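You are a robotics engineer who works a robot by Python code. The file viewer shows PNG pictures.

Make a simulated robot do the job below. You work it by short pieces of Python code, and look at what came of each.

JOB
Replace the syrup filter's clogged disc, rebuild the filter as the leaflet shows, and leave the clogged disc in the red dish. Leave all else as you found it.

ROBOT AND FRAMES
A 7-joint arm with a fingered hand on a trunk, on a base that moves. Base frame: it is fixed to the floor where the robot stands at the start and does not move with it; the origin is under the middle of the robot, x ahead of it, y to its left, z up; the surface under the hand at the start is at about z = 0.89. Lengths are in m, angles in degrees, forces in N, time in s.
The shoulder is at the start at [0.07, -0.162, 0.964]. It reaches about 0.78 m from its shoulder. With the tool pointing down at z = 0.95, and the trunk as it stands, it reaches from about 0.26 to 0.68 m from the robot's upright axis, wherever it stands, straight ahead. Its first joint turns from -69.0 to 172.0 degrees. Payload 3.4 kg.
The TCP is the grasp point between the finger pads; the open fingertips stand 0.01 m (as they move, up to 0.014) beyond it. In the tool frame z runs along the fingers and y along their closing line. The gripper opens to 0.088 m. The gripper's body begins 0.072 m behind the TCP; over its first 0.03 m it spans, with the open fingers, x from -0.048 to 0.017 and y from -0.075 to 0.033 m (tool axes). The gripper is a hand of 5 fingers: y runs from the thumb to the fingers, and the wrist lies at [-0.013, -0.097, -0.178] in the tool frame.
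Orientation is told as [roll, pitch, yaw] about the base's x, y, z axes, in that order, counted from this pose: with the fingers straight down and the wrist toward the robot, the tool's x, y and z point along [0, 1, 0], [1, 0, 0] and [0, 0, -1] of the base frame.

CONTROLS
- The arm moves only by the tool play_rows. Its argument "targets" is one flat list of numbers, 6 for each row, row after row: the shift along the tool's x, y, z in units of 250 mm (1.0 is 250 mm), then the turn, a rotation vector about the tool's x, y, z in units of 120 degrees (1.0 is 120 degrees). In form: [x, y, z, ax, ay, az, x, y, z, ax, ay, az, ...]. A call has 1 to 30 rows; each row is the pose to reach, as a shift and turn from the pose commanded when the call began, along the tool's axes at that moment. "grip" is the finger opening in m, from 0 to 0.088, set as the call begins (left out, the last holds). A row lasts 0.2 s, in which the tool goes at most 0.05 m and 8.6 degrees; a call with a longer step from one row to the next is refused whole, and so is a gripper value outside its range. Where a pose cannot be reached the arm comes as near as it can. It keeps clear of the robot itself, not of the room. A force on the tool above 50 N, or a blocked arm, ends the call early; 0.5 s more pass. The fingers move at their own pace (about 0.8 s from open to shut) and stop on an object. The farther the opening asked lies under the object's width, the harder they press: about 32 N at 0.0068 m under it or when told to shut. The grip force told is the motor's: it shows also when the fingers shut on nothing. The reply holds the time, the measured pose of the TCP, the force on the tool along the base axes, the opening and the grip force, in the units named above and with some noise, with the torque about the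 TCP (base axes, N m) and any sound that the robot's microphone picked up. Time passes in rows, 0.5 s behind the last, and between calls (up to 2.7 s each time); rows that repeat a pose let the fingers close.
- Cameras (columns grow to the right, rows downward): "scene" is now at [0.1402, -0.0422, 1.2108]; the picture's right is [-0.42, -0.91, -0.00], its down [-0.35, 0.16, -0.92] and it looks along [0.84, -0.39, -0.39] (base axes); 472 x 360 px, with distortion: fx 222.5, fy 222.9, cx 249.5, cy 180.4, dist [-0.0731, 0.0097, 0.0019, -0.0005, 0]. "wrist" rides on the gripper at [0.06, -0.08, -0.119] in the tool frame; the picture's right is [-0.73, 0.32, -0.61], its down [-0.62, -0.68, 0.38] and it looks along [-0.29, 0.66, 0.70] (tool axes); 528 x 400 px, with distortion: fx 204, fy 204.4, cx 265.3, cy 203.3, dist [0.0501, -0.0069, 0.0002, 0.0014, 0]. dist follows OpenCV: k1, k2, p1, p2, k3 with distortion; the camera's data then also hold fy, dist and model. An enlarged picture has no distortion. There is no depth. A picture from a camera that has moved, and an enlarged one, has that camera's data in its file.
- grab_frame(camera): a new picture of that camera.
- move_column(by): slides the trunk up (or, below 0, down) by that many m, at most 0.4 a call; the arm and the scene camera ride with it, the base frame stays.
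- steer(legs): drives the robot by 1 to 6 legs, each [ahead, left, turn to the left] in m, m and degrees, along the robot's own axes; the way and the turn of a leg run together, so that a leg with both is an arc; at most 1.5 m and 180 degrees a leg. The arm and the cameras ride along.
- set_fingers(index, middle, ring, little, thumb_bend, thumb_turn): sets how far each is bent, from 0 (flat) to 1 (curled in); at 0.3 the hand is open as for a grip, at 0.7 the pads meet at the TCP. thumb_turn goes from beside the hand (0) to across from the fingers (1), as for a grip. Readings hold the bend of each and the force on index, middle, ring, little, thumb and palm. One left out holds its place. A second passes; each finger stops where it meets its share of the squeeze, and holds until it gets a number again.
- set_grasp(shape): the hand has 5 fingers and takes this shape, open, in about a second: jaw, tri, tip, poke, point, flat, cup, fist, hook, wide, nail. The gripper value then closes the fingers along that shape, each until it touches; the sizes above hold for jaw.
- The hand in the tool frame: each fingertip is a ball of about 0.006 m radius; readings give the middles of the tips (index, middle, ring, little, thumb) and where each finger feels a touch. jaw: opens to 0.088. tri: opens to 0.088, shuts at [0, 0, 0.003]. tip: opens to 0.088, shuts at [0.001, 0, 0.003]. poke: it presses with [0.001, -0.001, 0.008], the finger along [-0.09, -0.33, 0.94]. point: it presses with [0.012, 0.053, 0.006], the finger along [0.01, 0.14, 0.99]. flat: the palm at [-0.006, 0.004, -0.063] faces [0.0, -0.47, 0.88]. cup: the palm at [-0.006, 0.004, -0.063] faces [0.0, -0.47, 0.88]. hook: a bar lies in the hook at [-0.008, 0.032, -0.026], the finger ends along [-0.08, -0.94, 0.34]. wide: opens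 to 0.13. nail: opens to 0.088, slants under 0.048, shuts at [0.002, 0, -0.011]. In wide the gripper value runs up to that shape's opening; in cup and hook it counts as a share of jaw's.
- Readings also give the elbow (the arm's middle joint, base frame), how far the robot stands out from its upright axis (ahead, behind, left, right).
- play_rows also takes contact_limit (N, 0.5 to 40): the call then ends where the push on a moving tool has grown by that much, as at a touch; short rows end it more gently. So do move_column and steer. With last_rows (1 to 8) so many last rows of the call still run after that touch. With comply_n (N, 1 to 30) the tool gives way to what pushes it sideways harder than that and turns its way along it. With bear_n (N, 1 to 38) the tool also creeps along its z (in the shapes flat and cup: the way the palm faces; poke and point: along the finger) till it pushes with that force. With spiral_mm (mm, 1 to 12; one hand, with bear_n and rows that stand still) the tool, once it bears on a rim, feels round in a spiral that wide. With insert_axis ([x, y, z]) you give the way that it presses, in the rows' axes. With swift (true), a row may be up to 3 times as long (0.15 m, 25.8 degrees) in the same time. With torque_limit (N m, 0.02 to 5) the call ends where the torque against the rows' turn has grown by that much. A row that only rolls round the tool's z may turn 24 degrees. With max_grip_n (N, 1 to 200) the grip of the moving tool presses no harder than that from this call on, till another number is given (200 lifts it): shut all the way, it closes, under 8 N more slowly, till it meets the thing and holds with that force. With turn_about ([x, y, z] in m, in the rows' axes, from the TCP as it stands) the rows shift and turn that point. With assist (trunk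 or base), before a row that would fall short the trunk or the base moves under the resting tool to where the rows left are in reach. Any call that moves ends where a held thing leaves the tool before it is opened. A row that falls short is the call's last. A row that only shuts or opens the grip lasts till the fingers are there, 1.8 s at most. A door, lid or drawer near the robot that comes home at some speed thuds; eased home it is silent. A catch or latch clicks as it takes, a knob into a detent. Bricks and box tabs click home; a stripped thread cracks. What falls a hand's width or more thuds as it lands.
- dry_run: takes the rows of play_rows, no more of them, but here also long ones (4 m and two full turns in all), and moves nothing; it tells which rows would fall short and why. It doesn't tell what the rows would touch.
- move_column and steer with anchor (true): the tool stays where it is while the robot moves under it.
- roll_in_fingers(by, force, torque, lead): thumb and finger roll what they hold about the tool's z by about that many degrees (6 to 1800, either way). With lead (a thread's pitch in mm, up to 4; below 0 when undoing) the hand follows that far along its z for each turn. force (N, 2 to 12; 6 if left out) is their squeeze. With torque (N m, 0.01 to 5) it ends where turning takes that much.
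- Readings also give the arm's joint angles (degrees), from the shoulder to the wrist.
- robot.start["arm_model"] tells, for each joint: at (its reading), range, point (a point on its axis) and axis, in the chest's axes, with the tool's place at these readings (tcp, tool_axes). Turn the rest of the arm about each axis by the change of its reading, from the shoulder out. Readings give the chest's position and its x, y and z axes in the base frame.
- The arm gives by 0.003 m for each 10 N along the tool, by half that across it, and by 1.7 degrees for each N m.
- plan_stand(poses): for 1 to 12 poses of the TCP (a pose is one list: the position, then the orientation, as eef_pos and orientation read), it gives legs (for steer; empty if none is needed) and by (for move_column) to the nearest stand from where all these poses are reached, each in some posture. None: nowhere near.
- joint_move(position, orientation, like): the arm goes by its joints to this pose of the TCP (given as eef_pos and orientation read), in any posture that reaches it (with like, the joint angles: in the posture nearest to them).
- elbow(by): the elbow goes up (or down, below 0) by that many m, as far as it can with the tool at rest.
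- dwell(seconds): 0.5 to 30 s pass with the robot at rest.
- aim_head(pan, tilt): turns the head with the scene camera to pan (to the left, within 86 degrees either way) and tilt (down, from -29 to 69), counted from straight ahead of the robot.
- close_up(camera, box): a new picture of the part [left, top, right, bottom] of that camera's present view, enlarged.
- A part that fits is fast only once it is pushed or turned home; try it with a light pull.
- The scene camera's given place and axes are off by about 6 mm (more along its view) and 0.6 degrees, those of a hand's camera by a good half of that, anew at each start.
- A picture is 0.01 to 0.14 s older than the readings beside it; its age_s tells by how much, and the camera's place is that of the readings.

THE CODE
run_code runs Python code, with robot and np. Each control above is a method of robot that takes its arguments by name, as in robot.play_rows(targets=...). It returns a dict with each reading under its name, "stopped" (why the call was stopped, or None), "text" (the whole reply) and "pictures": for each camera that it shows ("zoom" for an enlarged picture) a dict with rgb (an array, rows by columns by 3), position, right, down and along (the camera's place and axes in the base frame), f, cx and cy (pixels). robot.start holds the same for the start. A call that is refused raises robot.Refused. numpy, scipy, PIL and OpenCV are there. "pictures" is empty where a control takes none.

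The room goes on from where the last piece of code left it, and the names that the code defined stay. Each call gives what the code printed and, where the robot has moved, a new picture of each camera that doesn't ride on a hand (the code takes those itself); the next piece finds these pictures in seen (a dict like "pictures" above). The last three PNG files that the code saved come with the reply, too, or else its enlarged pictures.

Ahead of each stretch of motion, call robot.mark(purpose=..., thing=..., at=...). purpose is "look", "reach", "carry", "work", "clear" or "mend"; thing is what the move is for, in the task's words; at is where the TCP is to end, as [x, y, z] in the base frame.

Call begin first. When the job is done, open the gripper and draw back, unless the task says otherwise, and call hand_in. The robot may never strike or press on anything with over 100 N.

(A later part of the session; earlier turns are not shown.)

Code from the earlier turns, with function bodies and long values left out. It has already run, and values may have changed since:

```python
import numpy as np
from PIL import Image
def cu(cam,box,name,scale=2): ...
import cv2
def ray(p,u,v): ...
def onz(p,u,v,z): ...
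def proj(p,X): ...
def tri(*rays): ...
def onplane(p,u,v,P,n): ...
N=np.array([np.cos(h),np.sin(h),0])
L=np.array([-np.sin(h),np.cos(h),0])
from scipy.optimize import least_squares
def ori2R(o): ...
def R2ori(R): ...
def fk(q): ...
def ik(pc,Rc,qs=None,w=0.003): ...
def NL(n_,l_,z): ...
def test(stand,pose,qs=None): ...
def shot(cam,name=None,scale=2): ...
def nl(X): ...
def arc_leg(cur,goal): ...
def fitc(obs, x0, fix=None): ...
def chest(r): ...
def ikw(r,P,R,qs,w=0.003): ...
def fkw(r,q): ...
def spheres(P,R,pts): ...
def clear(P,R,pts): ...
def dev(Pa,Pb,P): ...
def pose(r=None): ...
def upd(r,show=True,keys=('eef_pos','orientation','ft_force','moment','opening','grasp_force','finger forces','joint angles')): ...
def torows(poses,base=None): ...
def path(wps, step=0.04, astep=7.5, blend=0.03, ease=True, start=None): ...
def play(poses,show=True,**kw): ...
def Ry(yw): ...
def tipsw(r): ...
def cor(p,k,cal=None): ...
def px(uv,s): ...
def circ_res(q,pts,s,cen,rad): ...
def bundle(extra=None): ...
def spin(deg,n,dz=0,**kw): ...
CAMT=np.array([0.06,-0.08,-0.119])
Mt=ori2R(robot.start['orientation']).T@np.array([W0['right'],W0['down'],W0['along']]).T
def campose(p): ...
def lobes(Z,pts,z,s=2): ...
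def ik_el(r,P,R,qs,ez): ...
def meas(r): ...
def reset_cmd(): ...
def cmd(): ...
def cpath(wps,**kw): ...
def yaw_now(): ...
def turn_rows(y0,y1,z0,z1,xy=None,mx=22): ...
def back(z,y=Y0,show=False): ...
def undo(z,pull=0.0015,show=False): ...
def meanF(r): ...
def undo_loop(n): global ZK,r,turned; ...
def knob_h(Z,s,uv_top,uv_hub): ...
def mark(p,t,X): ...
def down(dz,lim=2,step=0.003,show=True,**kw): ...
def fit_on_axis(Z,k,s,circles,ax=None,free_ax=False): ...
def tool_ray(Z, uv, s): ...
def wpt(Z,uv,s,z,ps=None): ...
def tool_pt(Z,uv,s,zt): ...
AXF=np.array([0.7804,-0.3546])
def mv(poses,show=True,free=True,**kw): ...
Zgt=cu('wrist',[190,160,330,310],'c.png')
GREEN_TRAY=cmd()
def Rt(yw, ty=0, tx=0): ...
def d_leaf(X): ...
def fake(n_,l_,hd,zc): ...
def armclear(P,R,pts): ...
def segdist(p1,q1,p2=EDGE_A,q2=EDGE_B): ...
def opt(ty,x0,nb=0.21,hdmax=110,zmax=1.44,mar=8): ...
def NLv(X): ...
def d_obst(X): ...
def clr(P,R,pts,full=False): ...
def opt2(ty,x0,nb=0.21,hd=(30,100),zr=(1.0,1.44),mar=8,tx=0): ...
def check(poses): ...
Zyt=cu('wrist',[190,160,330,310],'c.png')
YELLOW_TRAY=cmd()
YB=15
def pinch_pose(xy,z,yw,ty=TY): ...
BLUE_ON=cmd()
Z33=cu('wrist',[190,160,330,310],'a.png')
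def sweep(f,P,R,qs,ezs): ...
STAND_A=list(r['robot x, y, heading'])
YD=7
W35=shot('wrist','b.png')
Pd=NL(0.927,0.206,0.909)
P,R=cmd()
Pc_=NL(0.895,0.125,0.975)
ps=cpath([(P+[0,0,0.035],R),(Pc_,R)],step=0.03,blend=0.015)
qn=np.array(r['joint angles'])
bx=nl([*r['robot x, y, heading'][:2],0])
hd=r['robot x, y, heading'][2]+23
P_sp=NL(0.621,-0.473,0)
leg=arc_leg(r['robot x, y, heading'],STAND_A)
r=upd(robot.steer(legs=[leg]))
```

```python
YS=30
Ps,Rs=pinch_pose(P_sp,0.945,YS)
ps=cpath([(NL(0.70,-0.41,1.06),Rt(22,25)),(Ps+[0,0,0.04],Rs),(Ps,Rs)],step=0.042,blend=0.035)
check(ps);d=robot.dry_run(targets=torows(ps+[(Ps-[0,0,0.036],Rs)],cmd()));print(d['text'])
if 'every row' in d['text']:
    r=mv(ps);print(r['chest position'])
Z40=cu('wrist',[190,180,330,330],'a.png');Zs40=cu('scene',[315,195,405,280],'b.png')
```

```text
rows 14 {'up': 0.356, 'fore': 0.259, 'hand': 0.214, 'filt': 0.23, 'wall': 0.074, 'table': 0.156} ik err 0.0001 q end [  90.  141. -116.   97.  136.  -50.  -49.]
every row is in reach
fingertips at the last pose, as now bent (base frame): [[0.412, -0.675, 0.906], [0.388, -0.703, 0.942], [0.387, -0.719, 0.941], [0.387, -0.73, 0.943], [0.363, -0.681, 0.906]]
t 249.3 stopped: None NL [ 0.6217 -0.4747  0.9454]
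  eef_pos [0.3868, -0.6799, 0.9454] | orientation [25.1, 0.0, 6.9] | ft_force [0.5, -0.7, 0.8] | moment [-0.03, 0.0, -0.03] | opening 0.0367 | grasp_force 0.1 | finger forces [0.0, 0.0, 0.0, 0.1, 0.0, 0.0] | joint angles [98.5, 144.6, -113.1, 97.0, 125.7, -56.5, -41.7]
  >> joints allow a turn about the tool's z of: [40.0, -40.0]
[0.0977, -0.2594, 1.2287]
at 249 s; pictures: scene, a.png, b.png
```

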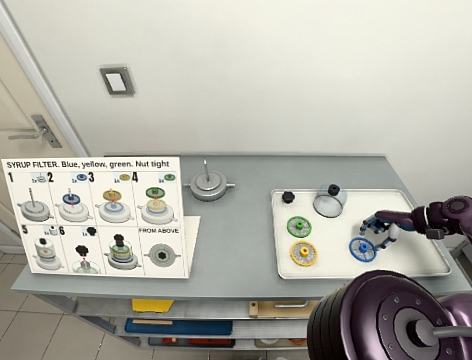

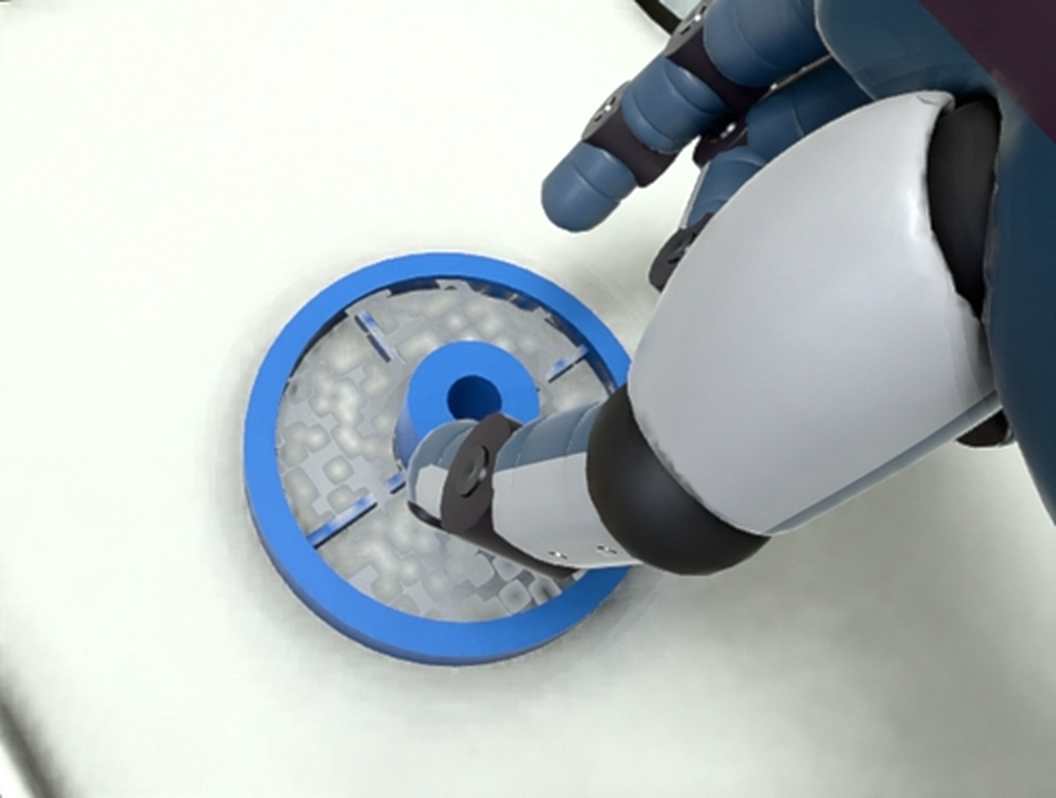

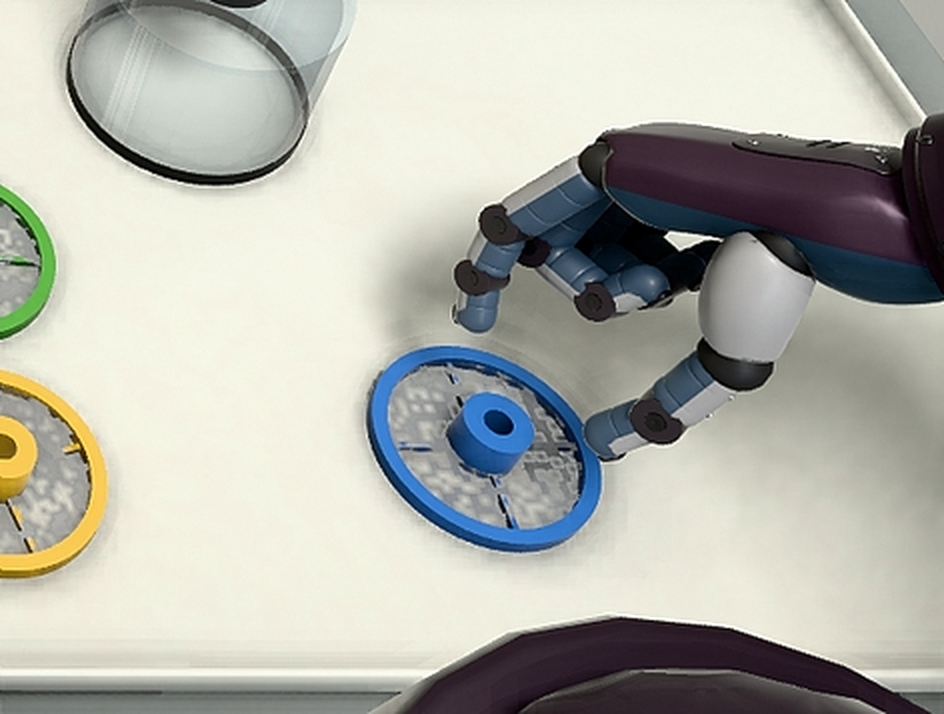

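```python
H=wpt(Z40,(474,399),2,0.9108);print(H,nl(H),cmd()[0])
Ps,Rs=pinch_pose(H,0.9102,YS)
r=mv(cpath([(Ps+[0,0,0.018],Rs),(Ps,Rs)],step=0.005,ease=False,blend=0.004),contact_limit=2.5)
Z41=cu('wrist',[190,160,330,310],'b.png')
P,R=cmd()
r=mv([(P,R)]*3,grip=0.0,max_grip_n=12,free=False);print(r['fingertips'],cmd()[0])
Z42=cu('wrist',[190,160,330,310],'a.png')
```

```text
[ 0.387  -0.6762  0.9108] [ 0.6205 -0.4712  0.9108] [ 0.3862 -0.6797  0.9449]
t 251.6 stopped: stopped in row 7: the force on the tool changed by as much as was asked; the commanded pose now lies on the row's line, as far along as the tool got NL [ 0.6226 -0.4732  0.9109]
  eef_pos [0.3882, -0.6789, 0.9109] | orientation [25.1, 0.1, 6.9] | ft_force [-0.4, -0.4, 2.0] | moment [0.02, -0.01, -0.01] | opening 0.0367 | grasp_force 0.0 | finger forces [0.0, 0.0, 0.0, 0.0, 1.2, 0.0] | joint angles [100.8, 142.8, -119.9, 93.9, 126.8, -52.7, -46.2]
  >> touch: [-, -, -, -, [-0.0041, -0.0266, 0.0093]]
  >> joints allow a turn about the tool's z of: [40.0, -50.0]
  >> stopped in row 7: the force on the tool changed by as much as was asked; the commanded pose now lies on the row's line, as far along as the tool got
t 253.7 stopped: None NL [ 0.6243 -0.4721  0.9087]
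  eef_pos [0.3902, -0.6785, 0.9087] | orientation [25.1, 0.0, 6.9] | ft_force [-0.1, -0.5, 1.6] | moment [0.01, 0.01, -0.01] | opening 0.0171 | grasp_force 5.2 | finger forces [5.1, 0.1, 0.0, 0.0, 5.9, 0.1] | joint angles [101.0, 142.6, -120.0, 93.8, 126.8, -52.5, -46.1]
  >> mean force: [0.06, -0.02, 0.6]
  >> touch: [[-0.0002, 0.0092, 0.004], -, -, -, [0.0002, -0.0136, 0.0026]]
  >> joints allow a turn about the tool's z of: [40.0, -50.0]
[[0.0003, 0.0137, 0.0035], [-0.0072, -0.0031, -0.0469], [-0.0212, -0.0062, -0.0522], [-0.0306, -0.0071, -0.0574], [0.0006, -0.0163, 0.0022]] [ 0.3877 -0.678   0.9107]
at 254 s; pictures: scene, b.png, a.png
```

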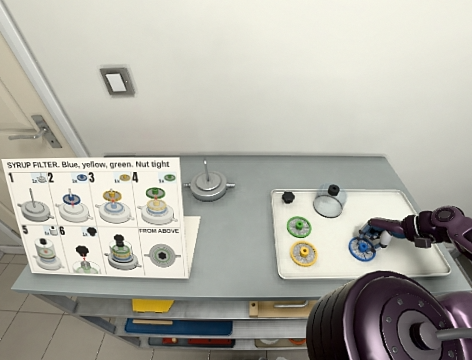

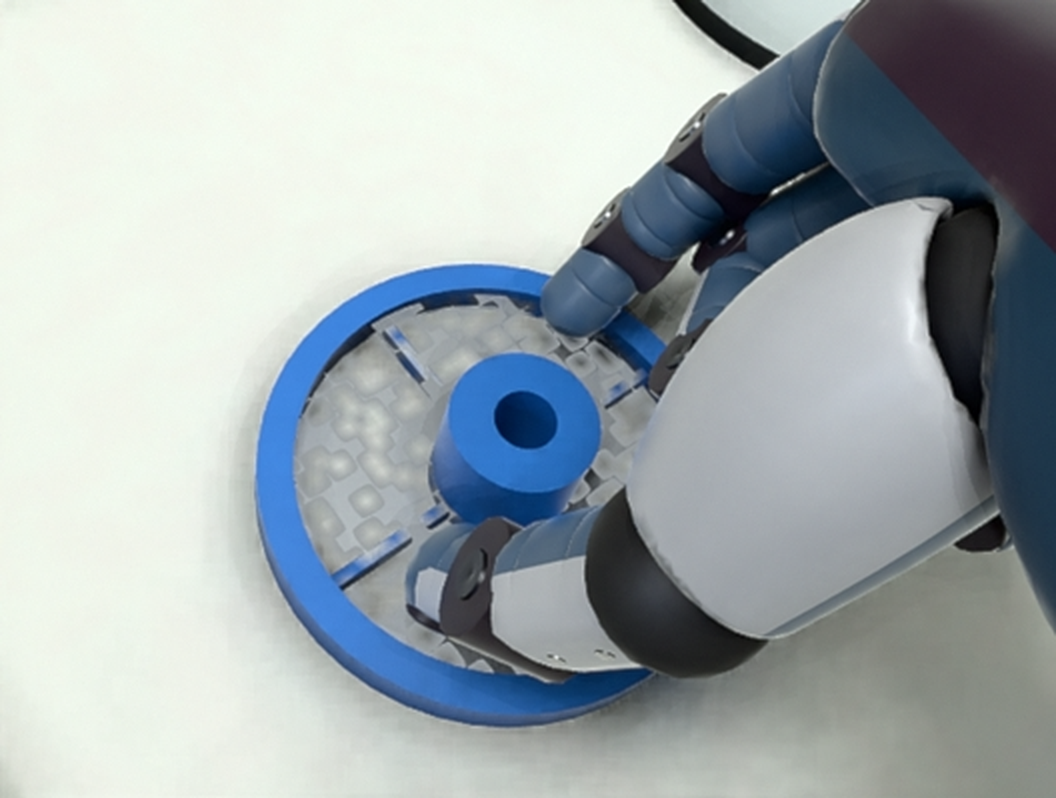

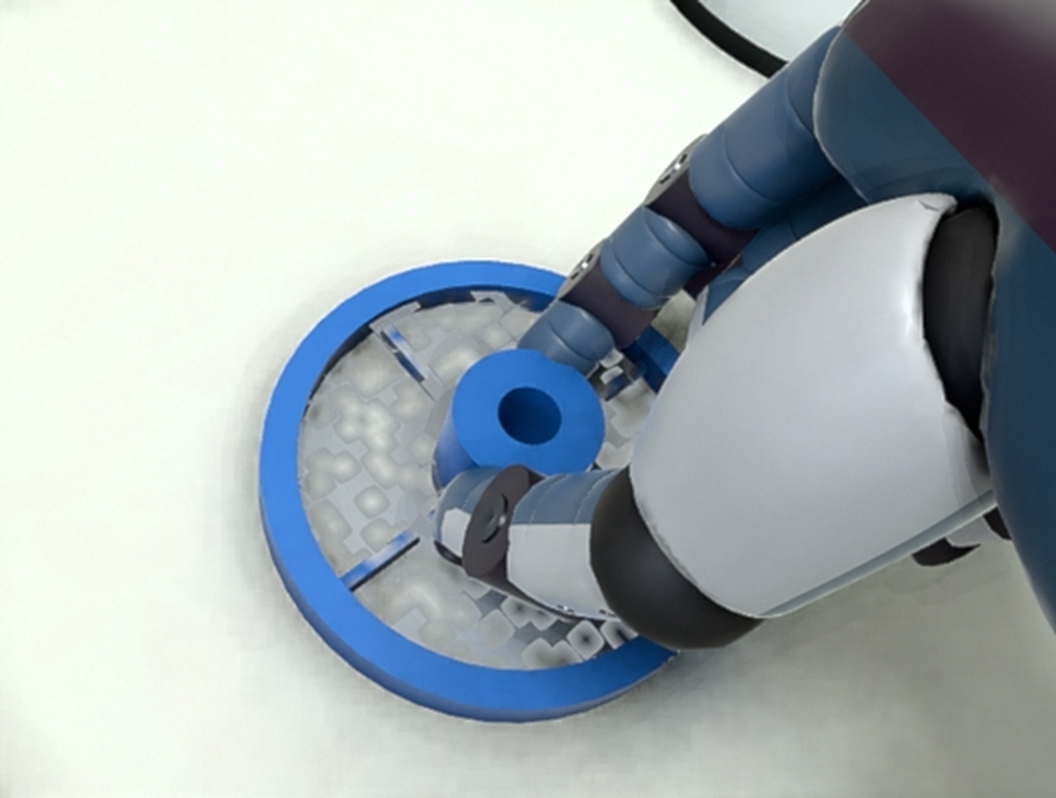

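```python
mark('carry','new blue disc',BLUE_ON[0])
P,R=cmd();Pb=BLUE_ON[0].copy();Rb=Rt(YB,25)
ps=cpath([(P+[0,0,0.05],R),(NL(0.68,-0.34,1.03),Rt(26,25)),(NL(0.80,-0.11,1.058),Rt(18,25)),(np.r_[Pb[:2],1.058],Rb),(np.r_[Pb[:2],1.040],Rb)],step=0.036,blend=0.018)
check(ps)
r=mv(ps);print(cmd()[0],Pb,r['fingertips'])
Z43=cu('wrist',[190,160,330,310],'a.png');Zs43=cu('scene',[180,135,230,185],'b.png')
```

```text
rows 19 {'up': 0.293, 'fore': 0.111, 'hand': 0.059, 'filt': 0.036, 'wall': 0.107, 'table': 0.139} ik err 0.0001 q end [ 77.  67. -79.  87.  66. -49.  65.]
t 258.7 stopped: None NL [ 0.8587 -0.0233  1.0398]
  eef_pos [0.7813, -0.357, 1.0398] | orientation [24.8, 0.0, -7.9] | ft_force [0.5, -0.6, -0.8] | moment [-0.01, 0.0, 0.02] | opening 0.0171 | grasp_force 5.5 | finger forces [5.0, 0.0, 0.0, 0.1, 5.2, 0.1] | joint angles [63.7, 64.8, -59.2, 87.7, 62.1, -55.4, 61.9]
  >> touch: [[-0.0004, 0.0095, 0.0029], -, -, -, [-0.0006, -0.0118, 0.0022]]
  >> joints allow a turn about the tool's z of: [90.0, -80.0]
[ 0.7813 -0.3564  1.0397] [ 0.7803 -0.3558  0.9424] [[0.0003, 0.0137, 0.0035], [-0.0071, -0.0024, -0.0494], [-0.0213, -0.0036, -0.0549], [-0.0317, -0.0035, -0.059], [0.0001, -0.0159, 0.0026]]
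at 259 s; pictures: scene, a.png, b.png
```

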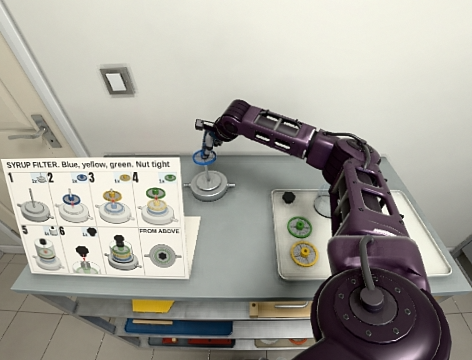

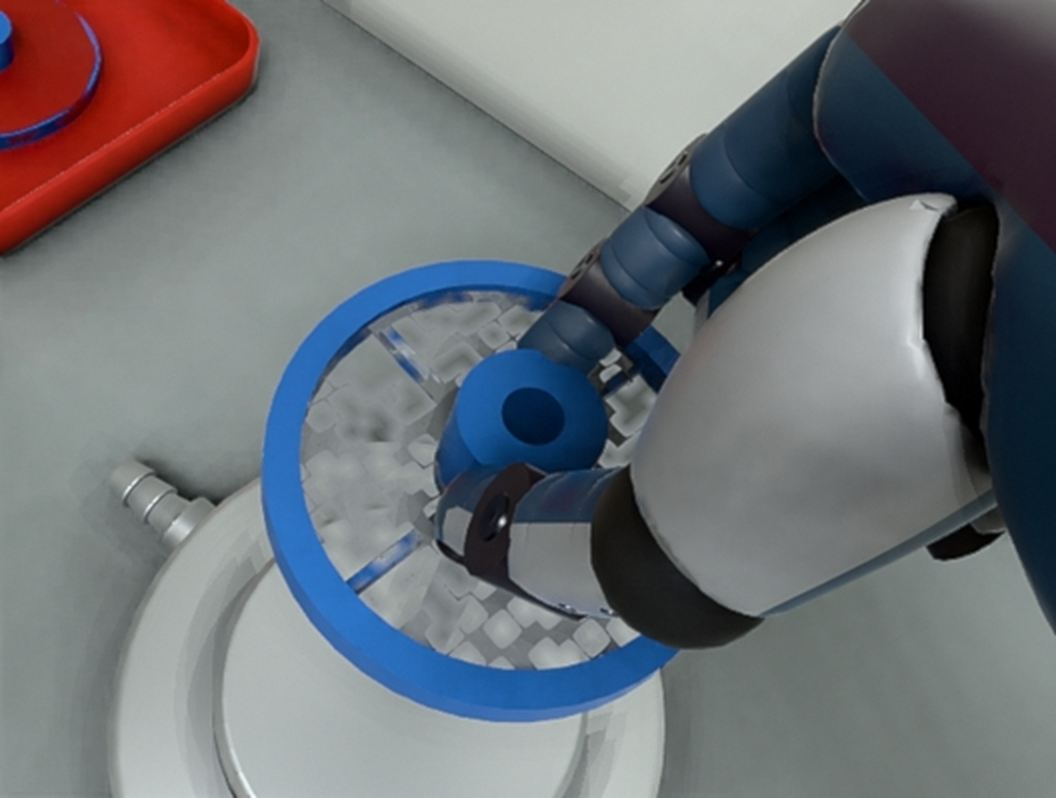

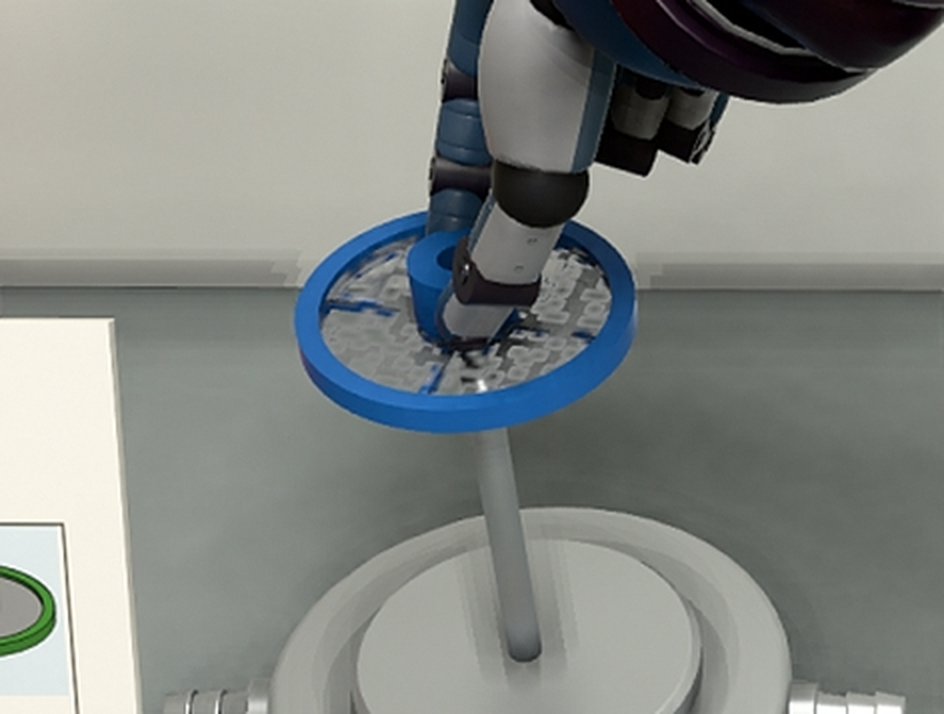

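```python
def repose(Z,ps):
    # the wrist picture with the camera placed by the given tool pose
    P,R=ps;q=dict(Z);M=R@Mt;q['position']=P+R@CAMT;q['right'],q['down'],q['along']=M.T;return cor(q,'w')
def fit_xy(q,s,circs,xy0=None,free_r=True):
    xy0=AXF if xy0 is None else xy0
    def f(v): return np.concatenate([circ_res(q,pts,s,np.r_[v[:2],z],rad+(v[2+i] if free_r else 0)) for i,(rad,z,pts) in enumerate(circs)]+[v[2:]/0.002])
    o=least_squares(f,np.r_[xy0,np.zeros(len(circs))],x_scale=0.002);return o.x[:2],np.round(o.x[2:],4),round(o.fun.std(),2)
ps43=cmd();q=repose(Z43,ps43)
print('base  ',fit_xy(q,2,[(0.0395,0.925,[(235,630),(222,700),(228,760),(243,790),(582,715),(576,760),(560,795)]),(0.060,0.916,[(260,482),(160,570),(118,665),(110,745),(661,680),(664,740)])]))
print('hole  ',onz(q,*px((533,416),2),1.0397+0.0003))
print('rim   ',fit_xy(q,2,[(0.036,1.0397-0.0117,[(480,261),(400,275),(320,325),(270,420),(268,500),(300,570),(370,655),(450,698),(520,706),(600,692),(660,658),(675,348)])]))
ps33=(np.array([0.7803,-0.3558,1.0524]),ori2R([24.8,0.3,-8.1]));q=repose(Z33,ps33)
print('base33',fit_xy(q,2,[(0.0395,0.925,[(232,630),(219,700),(225,760),(240,790),(567,720),(560,765),(545,797)]),(0.060,0.916,[(255,492),(165,570),(120,670),(112,750),(644,700),(643,760)])]))
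print('hole33',onz(q,*px((529,416),2),1.0524+0.0006))
q=cor(Zs43,'s')
print('scene disc',fit_xy(q,2,[(0.036,1.028,[(295,320),(310,275),(360,233),(420,213),(570,222),(620,255),(636,295),(620,340),(570,378),(480,404),(400,402),(330,375)])]))
print('scene rod',onz(q,*px((524,651),2),0.925),onplane(q,*px((493,432),2),np.r_[AXF,0],N),onplane(q,*px((481,384),2),np.r_[AXF,0],N))
im=Image.fromarray(Zs43['rgb']).resize((1888,1428),Image.LANCZOS).crop((560,380,1360,1400));im.save('a.png')
```

```text
base   (array([ 0.7792, -0.3553]), array([-0.0002,  0.0013]), np.float64(0.67))
hole   [ 0.781  -0.3556  1.04  ]
rim    (array([ 0.7811, -0.3552]), array([-0.0006]), np.float64(1.01))
base33 (array([ 0.7805, -0.3537]), array([0.0004, 0.0015]), np.float64(0.81))
hole33 [ 0.7797 -0.3544  1.053 ]
scene disc (array([ 0.7821, -0.3546]), array([-0.0002]), np.float64(1.15))
scene rod [ 0.7812 -0.3541  0.925 ] [ 0.7801 -0.3553  0.993 ] [ 0.7805 -0.3545  1.0066]
at 259 s; pictures: a.png
```

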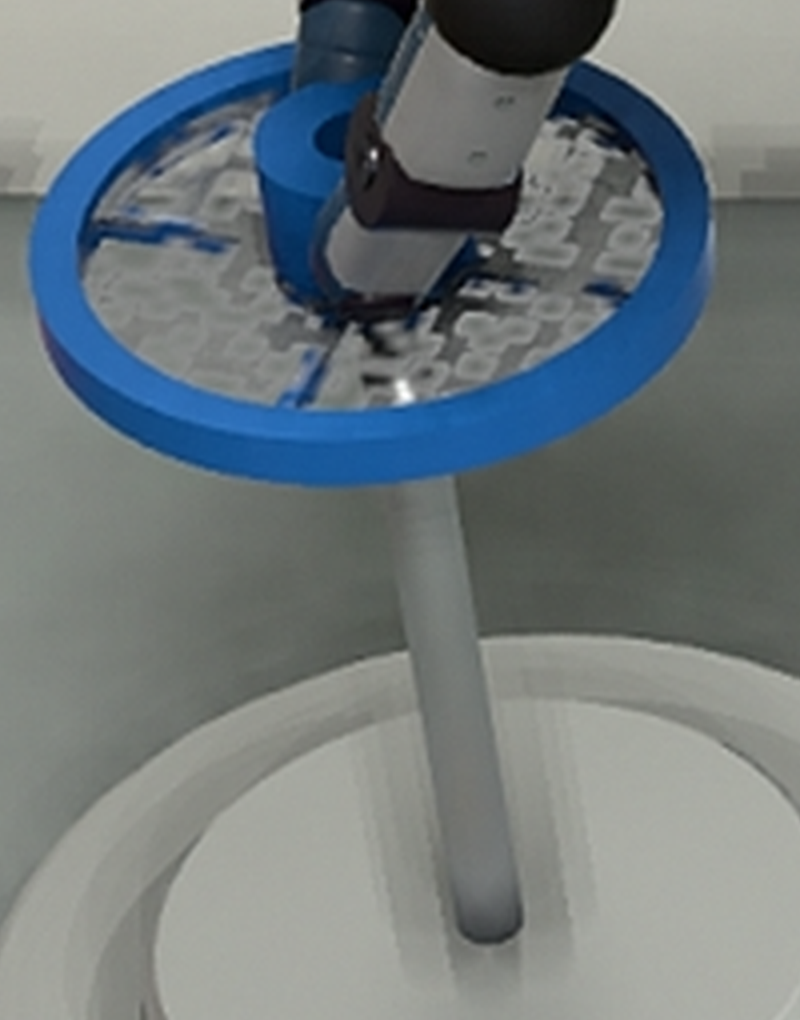

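```python
P,R=cmd();xy=P[:2]+[-0.0016,0.0002]
ps=[(np.r_[xy,P[2]-0.002],R)]+[(np.r_[xy,P[2]-0.002-0.003*i],R) for i in range(1,11)]
r=mv(ps,contact_limit=2.0,free=False);print(cmd()[0])
Z44=cu('wrist',[190,160,330,310],'a.png')
```

```text
t 260.3 stopped: stopped in row 6: the force on the tool changed by as much as was asked; the commanded pose now lies on the row's line, as far along as the tool got NL [ 0.8573 -0.0229  1.0286]
  eef_pos [0.7802, -0.356, 1.0286] | orientation [24.8, 0.0, -7.9] | ft_force [0.4, -0.3, 0.2] | moment [0.0, 0.04, -0.02] | opening 0.0148 | grasp_force 7.2 | finger forces [6.4, 0.0, 0.0, 0.0, 6.1, 0.0] | joint angles [62.3, 64.8, -59.4, 87.9, 61.2, -54.1, 62.6]
  >> touch: [[0.0013, 0.0092, 0.0036], -, -, -, [0.0009, -0.0113, 0.0018]]
  >> joints allow a turn about the tool's z of: [90.0, -90.0]
  >> stopped in row 6: the force on the tool changed by as much as was asked; the commanded pose now lies on the row's line, as far along as the tool got
[ 0.7797 -0.3562  1.029 ]
at 260 s; pictures: scene, a.png
```

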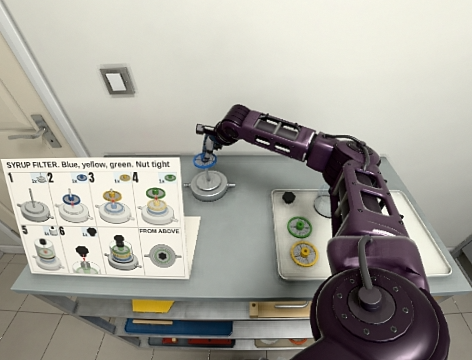

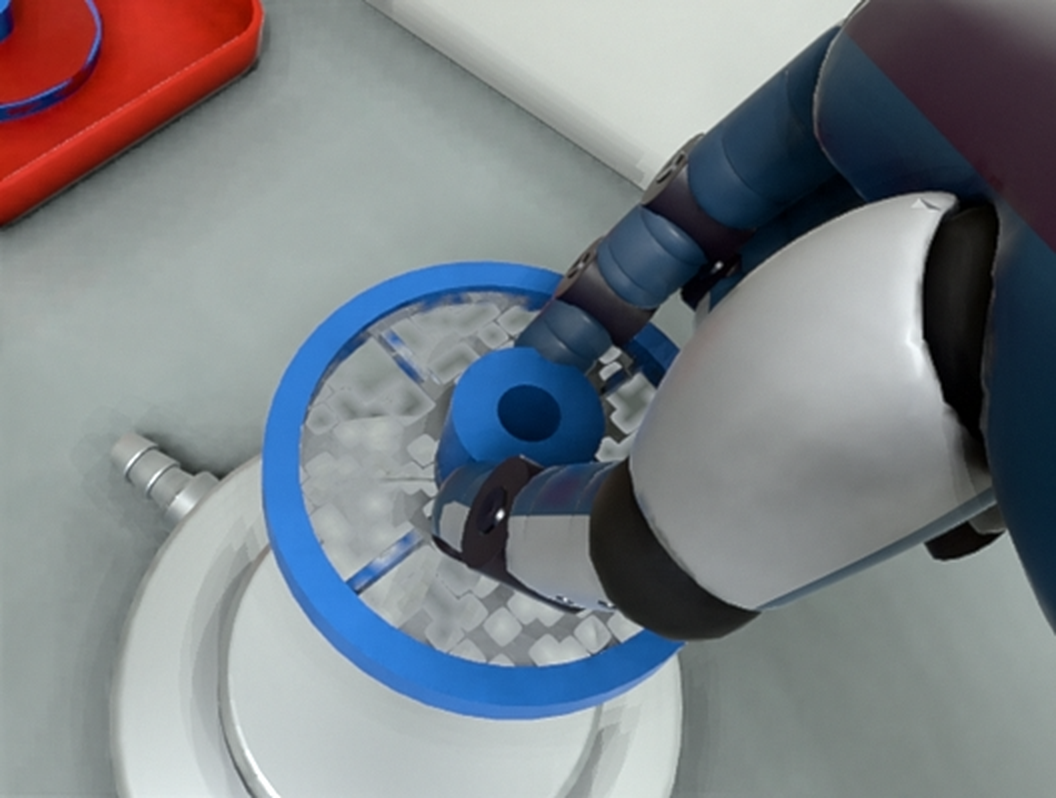

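```python
from scipy.ndimage import map_coordinates,gaussian_filter
def edge_pts(Z,q,cen,rad,angs,win=5,nrm=(0,0,1),sign=0,chan=None):
    im=gaussian_filter(Z['rgb'].astype(float),(0.7,0.7,0));out=[]
    n=np.array(nrm,float);n/=np.linalg.norm(n);e1=np.cross([0,1,0],n);e1/=np.linalg.norm(e1);e2=np.cross(n,e1)
    for a in np.radians(angs):
        f=lambda b:proj(q,cen+rad*(np.cos(b)*e1+np.sin(b)*e2))[0]
        u=f(a);t=f(a+.01)-f(a-.01);t/=np.linalg.norm(t);nn=np.array([t[1],-t[0]])
        if nn@(u-proj(q,cen)[0])<0: nn=-nn
        s=np.arange(-win,win+.01,.25);U=u+s[:,None]*nn
        if U.min()<3 or U[:,0].max()>im.shape[1]-4 or U[:,1].max()>im.shape[0]-4: continue
        pr=np.mean([[map_coordinates(im[...,c],[(U+k*t)[:,1],(U+k*t)[:,0]],order=1) for c in range(3)] for k in(-1,0,1)],0)
        g=np.gradient(pr,axis=1);m=np.linalg.norm(g,axis=0) if sign==0 else sign*g.mean(0)
        i=np.argmax(m)
        if 0<i<len(s)-1 and m[i]>0.6: out.append(U[i])
    return np.array(out)
def overlay(Z,sets,name,s=2):
    im=np.array(Image.fromarray(Z['rgb']).resize((Z['rgb'].shape[1]*s,Z['rgb'].shape[0]*s),Image.LANCZOS))
    for pts,col in sets:
        for u in pts: cv2.circle(im,tuple(np.round((np.array(u)+.5)*s-.5).astype(int).tolist()),2,col,-1)
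    Image.fromarray(im).save(name)
def circ_px(q,cen,rad,n=60):
    th=np.linspace(0,2*np.pi,n);return proj(q,np.array(cen)+rad*np.stack([np.cos(th),np.sin(th),0*th],1))
ps44=(cmd()[0],ori2R([24.8,0.0,-7.9]))
Zw=cu('wrist',[170,190,310,360],'a.png');q=repose(Zw,ps44)
overlay(Zw,[(circ_px(q,np.r_[AXF,0.925],0.0395),(255,0,0)),(circ_px(q,np.r_[AXF,0.916],0.061),(255,0,0)),(circ_px(q,np.r_[AXF,1.017],0.0358),(0,255,0)),(circ_px(q,np.r_[AXF,1.029],0.0045,16),(0,255,0))],'a.png',3)
Zs44=cu('scene',[188,142,226,180],'b.png',3);q=cor(Zs44,'s')
overlay(Zs44,[(circ_px(q,np.r_[AXF,1.017],0.0358),(0,255,0)),(np.r_[proj(q,[np.r_[AXF,z]+L*0.004 for z in np.arange(.925,1.015,.005)]),proj(q,[np.r_[AXF,z]-L*0.004 for z in np.arange(.925,1.015,.005)])],(255,0,0))],'b.png',3)
```

```text
at 260 s; pictures: a.png, b.png
```

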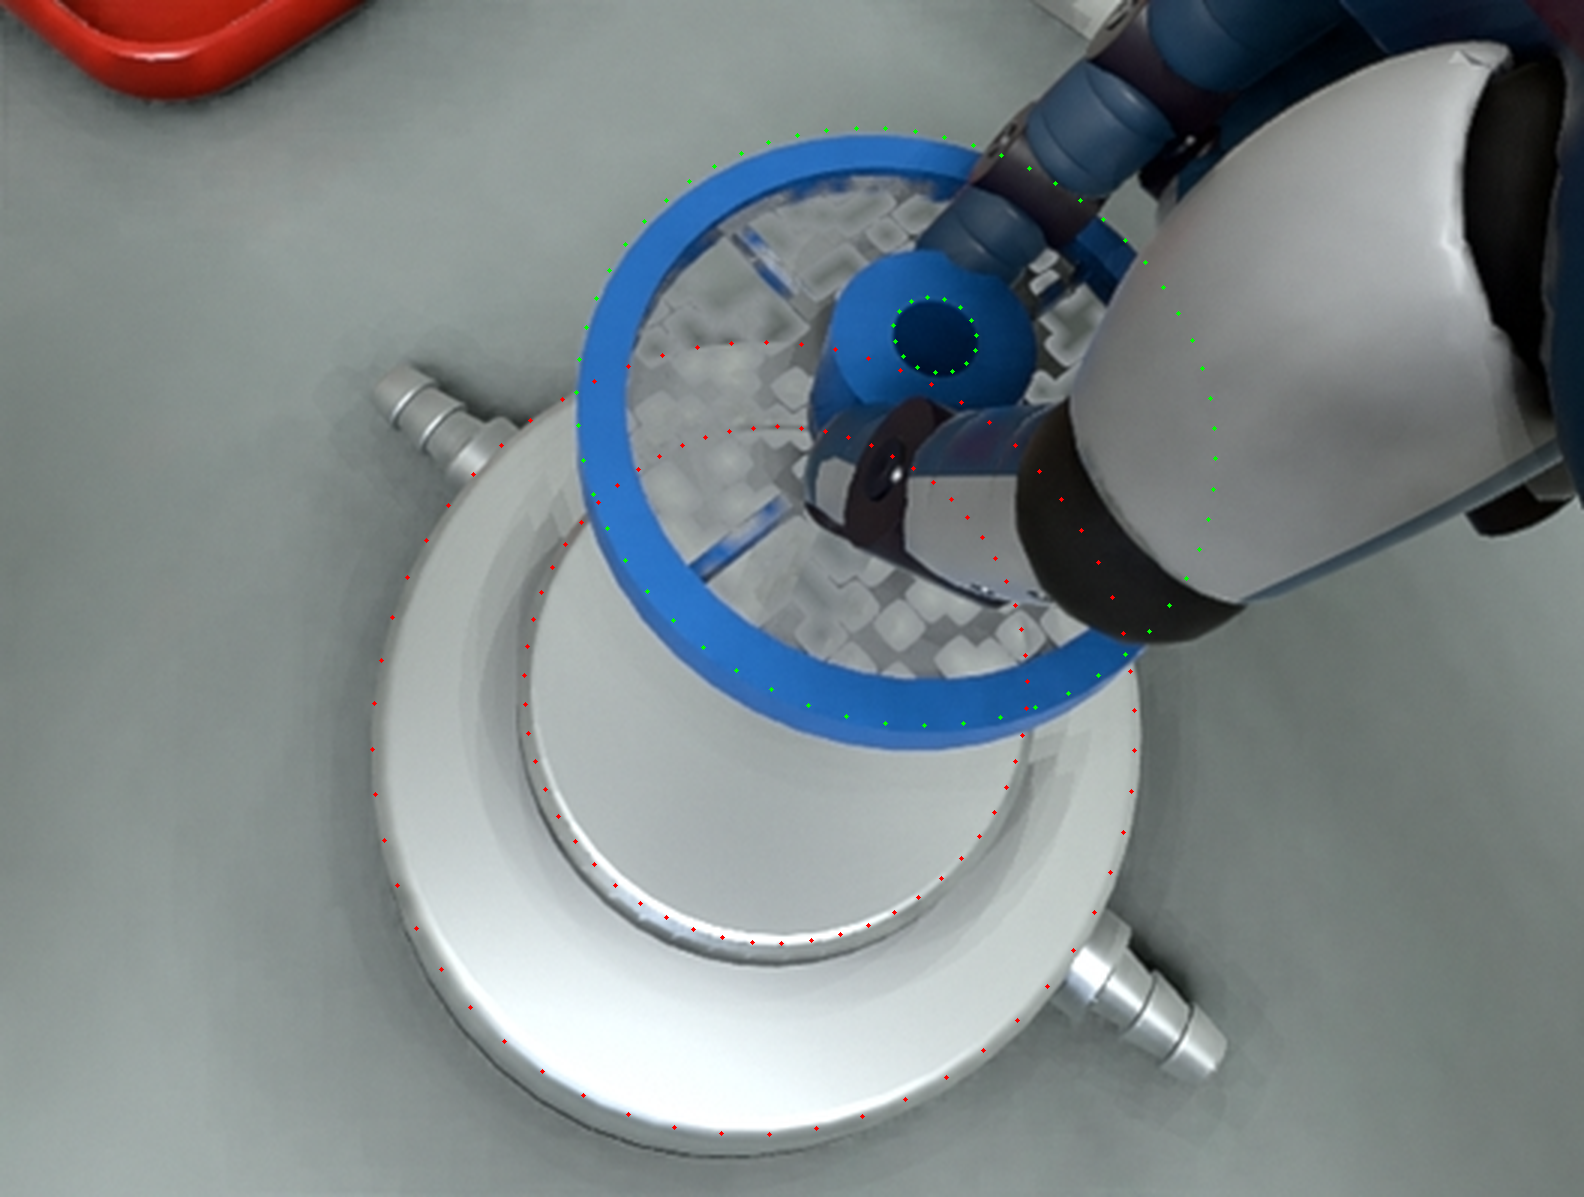

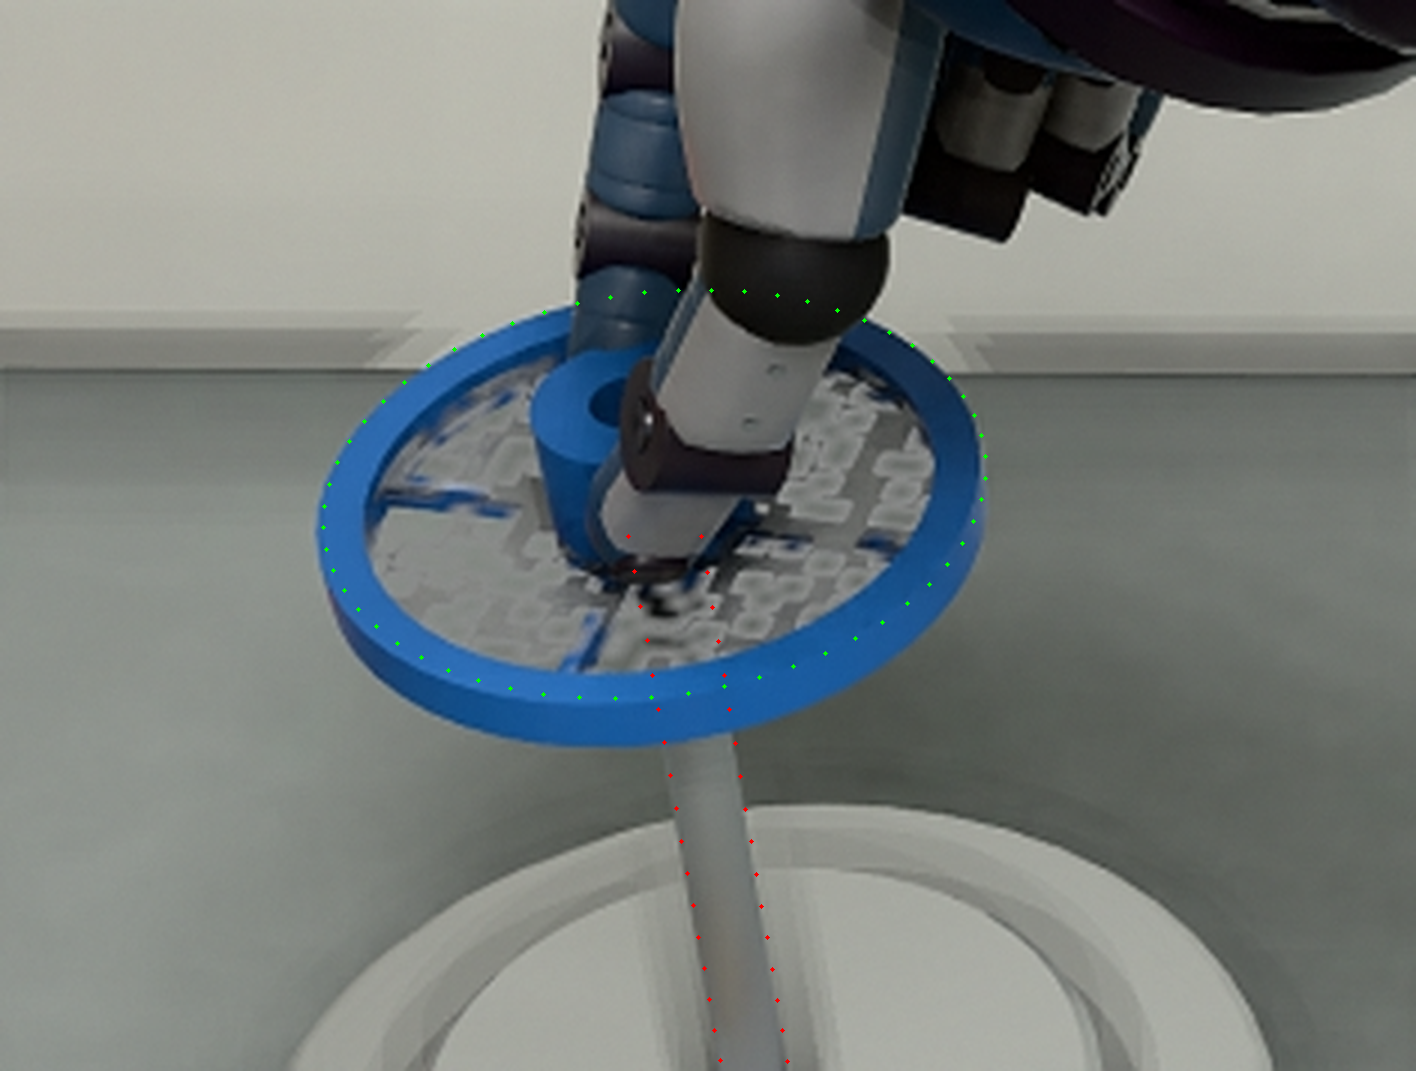

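```python
P,R=cmd();xy=(P-0.0007*L+0.0002*N)[:2]
ps=[(np.r_[xy,P[2]],R)]+[(np.r_[xy,P[2]-0.003*i],R) for i in range(1,10)]
r=mv(ps,contact_limit=4.0,free=False);print(cmd()[0])
Z45=cu('wrist',[190,160,330,310],'a.png')
```

```text
t 262.7 stopped: None NL [ 0.8552 -0.0232  1.0021]
  eef_pos [0.7782, -0.3555, 1.0021] | orientation [24.8, 0.0, -7.9] | ft_force [1.4, 0.6, -0.1] | moment [-0.04, 0.02, -0.01] | opening 0.0144 | grasp_force 5.4 | finger forces [5.2, 0.1, 0.0, 0.0, 4.4, 0.0] | joint angles [59.1, 64.3, -59.9, 86.8, 59.4, -50.5, 63.4]
  >> touch: [[-0.0009, 0.0101, 0.0037], -, -, -, [0.0001, -0.0115, 0.003]]
  >> joints allow a turn about the tool's z of: [90.0, -80.0]
[ 0.7796 -0.3569  1.002 ]
at 263 s; pictures: scene, a.png
```

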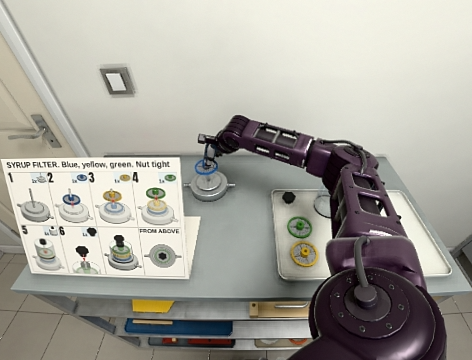

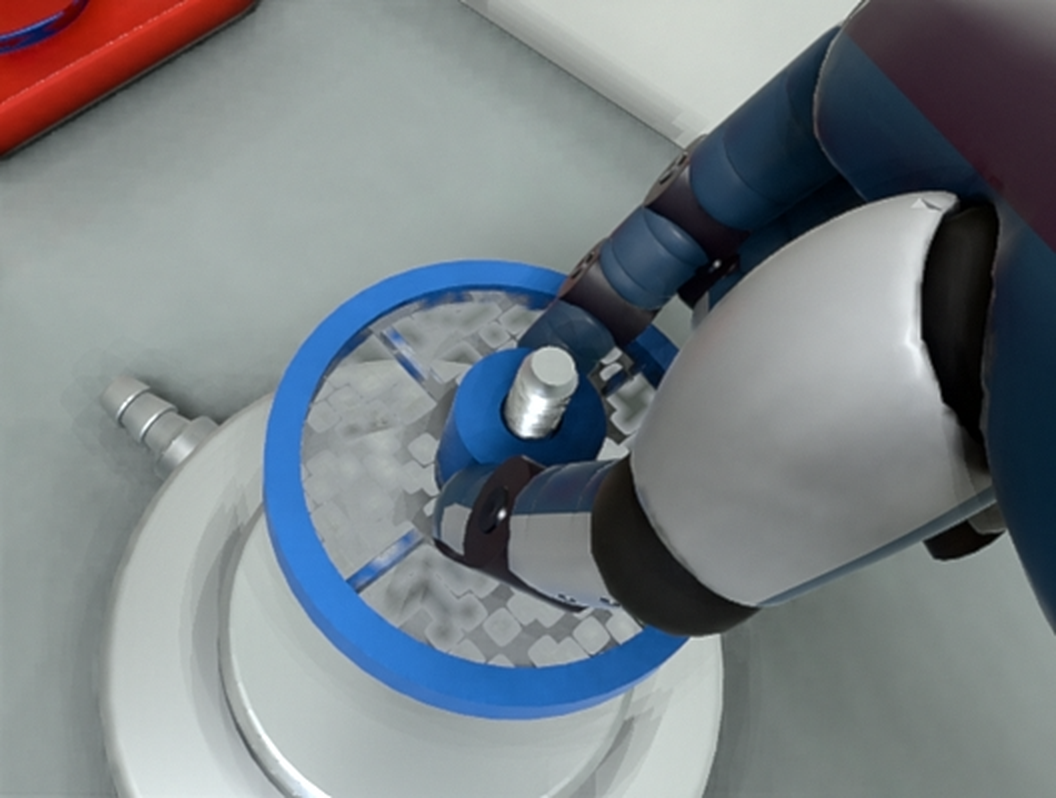

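```python
P,R=cmd();xy=P[:2]+[0.0005,0.0002]
ps=[(np.r_[xy,z],R) for z in np.r_[np.arange(P[2]-0.005,0.9495,-0.005),np.arange(0.948,0.9365,-0.002)]]
r=mv(ps,contact_limit=3.5,free=False);print(cmd()[0])
Z46=cu('wrist',[190,160,330,310],'a.png');Zs46=cu('scene',[175,140,240,200],'b.png')
```

```text
t 266.6 stopped: stopped in row 16: the force on the tool changed by as much as was asked; the commanded pose now lies on the row's line, as far along as the tool got NL [ 0.8574 -0.0223  0.9429]
  eef_pos [0.7805, -0.3555, 0.9429] | orientation [24.8, 0.0, -7.9] | ft_force [-0.4, -0.8, 1.7] | moment [-0.04, -0.02, -0.02] | opening 0.0169 | grasp_force 8.1 | finger forces [7.9, 0.0, 0.0, 0.0, 7.0, 0.1] | joint angles [52.6, 61.5, -60.8, 82.1, 55.6, -42.6, 64.2]
  >> touch: [[0.0005, 0.0086, 0.0041], -, -, -, [0.0014, -0.0109, 0.0015]]
  >> joints allow a turn about the tool's z of: [90.0, -20.0]
  >> stopped in row 16: the force on the tool changed by as much as was asked; the commanded pose now lies on the row's line, as far along as the tool got
[ 0.7801 -0.3567  0.9426]
at 267 s; pictures: scene, a.png, b.png
```

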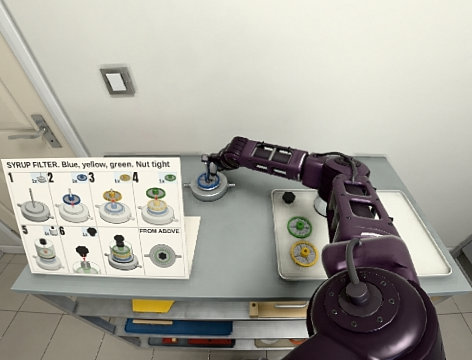

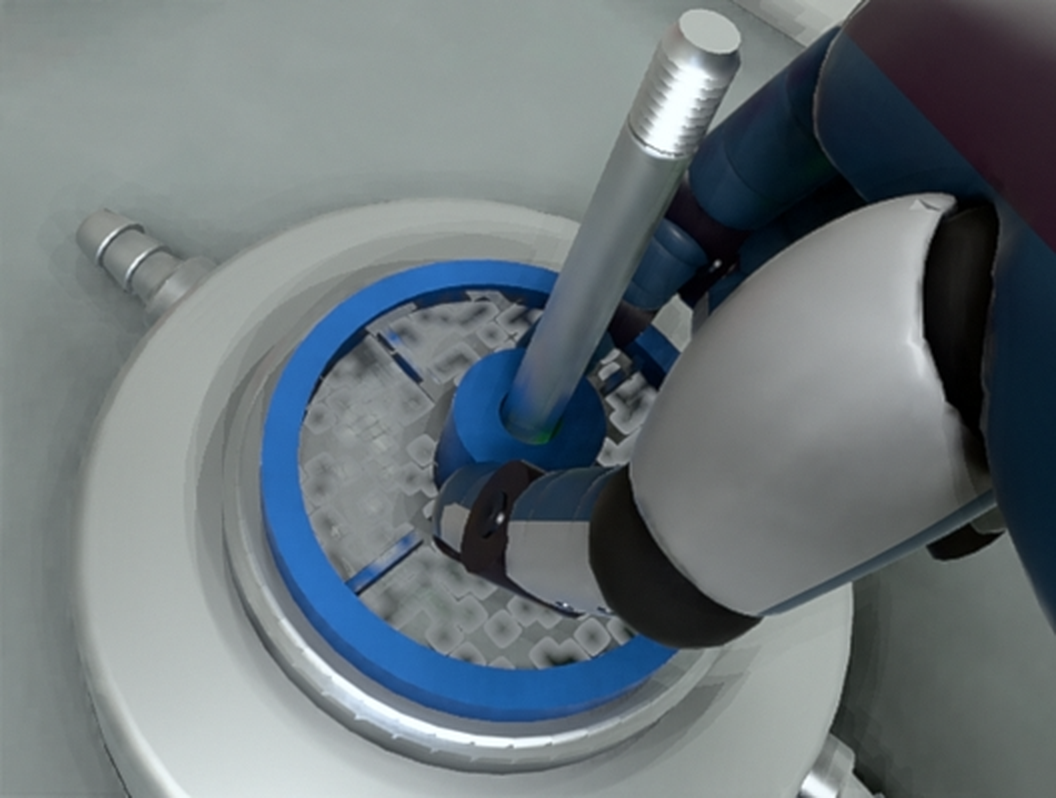

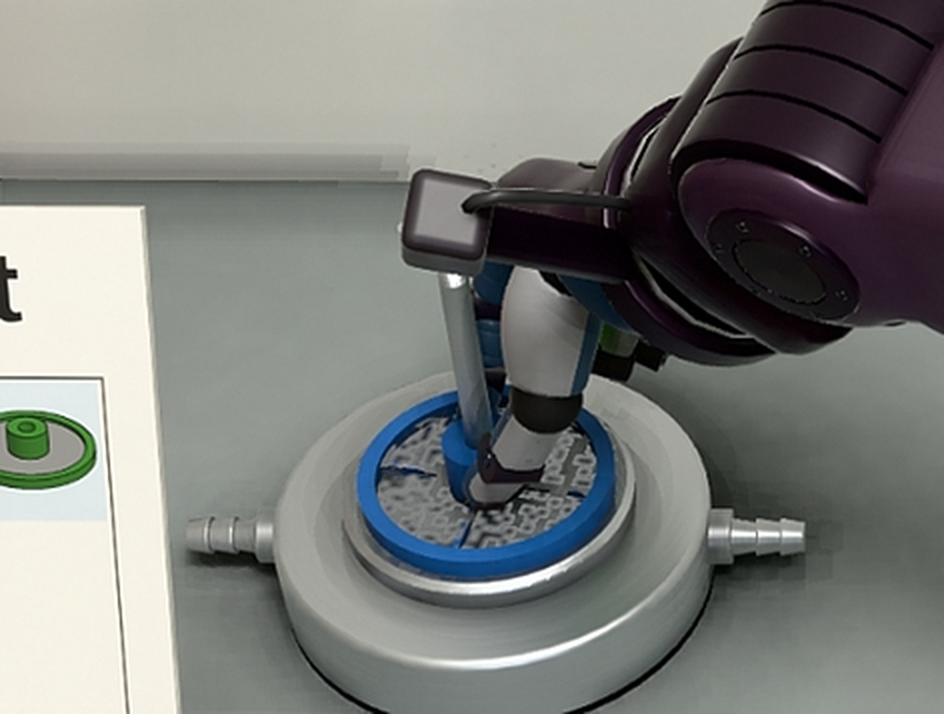

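```python
P,R=cmd()
mark('clear','new blue disc',P-L*0.06+[0,0,0.06])
r=mv([(P,R)],grip=0.036,show=False,free=False)
HY=wpt(Zyt,(540,424),2,0.9108,YELLOW_TRAY);HG=wpt(Zgt,(548,410),2,0.9108,GREEN_TRAY);print(nl(HY),nl(HG))
xh=Ry(YB)[:,0]
mark('reach','yellow disc',np.r_[HY[:2],0.911])
P,R=cmd()
ps=cpath([(P+[0,0,0.035],R),(P-0.06*xh+[0,0,0.065],R),(NL(0.75,-0.20,1.02),Rt(50,12)),(np.r_[HY[:2],0.985],Ry(85)),(np.r_[HY[:2],0.945],Ry(85))],step=0.04,blend=0.012,astep=7.8)
check(ps);d=robot.dry_run(targets=torows(ps,cmd()));print(d['text'])
if 'every row' in d['text']:
    r=mv(ps)
    r=upd(robot.set_grasp(shape='tri'),False)
Z47=cu('wrist',[170,180,310,330],'a.png');Zs47=cu('scene',[178,155,238,210],'b.png')
```

```text
[ 0.6107 -0.3053  0.9108] [ 0.6958 -0.3059  0.9108]
rows 16 {'up': 0.284, 'fore': 0.111, 'hand': 0.071, 'filt': -0.002, 'wall': 0.094, 'table': 0.172} ik err 0.0 q end [  68.  122. -105.  126.  119.  -31.  -65.]
every row is in reach
fingertips at the last pose, as now bent (base frame): [[0.454, -0.496, 0.941], [0.448, -0.525, 0.984], [0.459, -0.533, 0.992], [0.467, -0.538, 0.998], [0.43, -0.54, 0.942]]
t 272.2 stopped: None NL [ 0.61   -0.3035  0.9448]
  eef_pos [0.4429, -0.5177, 0.9448] | orientation [0.0, -0.2, 62.0] | ft_force [0.1, -0.4, 0.3] | moment [-0.03, -0.03, -0.04] | opening 0.0381 | grasp_force 0.1 | finger forces [0.1, 0.0, 0.0, 0.1, 0.1, 0.0] | joint angles [64.6, 120.4, -103.2, 126.1, 121.2, -28.4, -65.7]
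  >> joints allow a turn about the tool's z of: [20.0, -80.0]
at 273 s; pictures: scene, a.png, b.png
```

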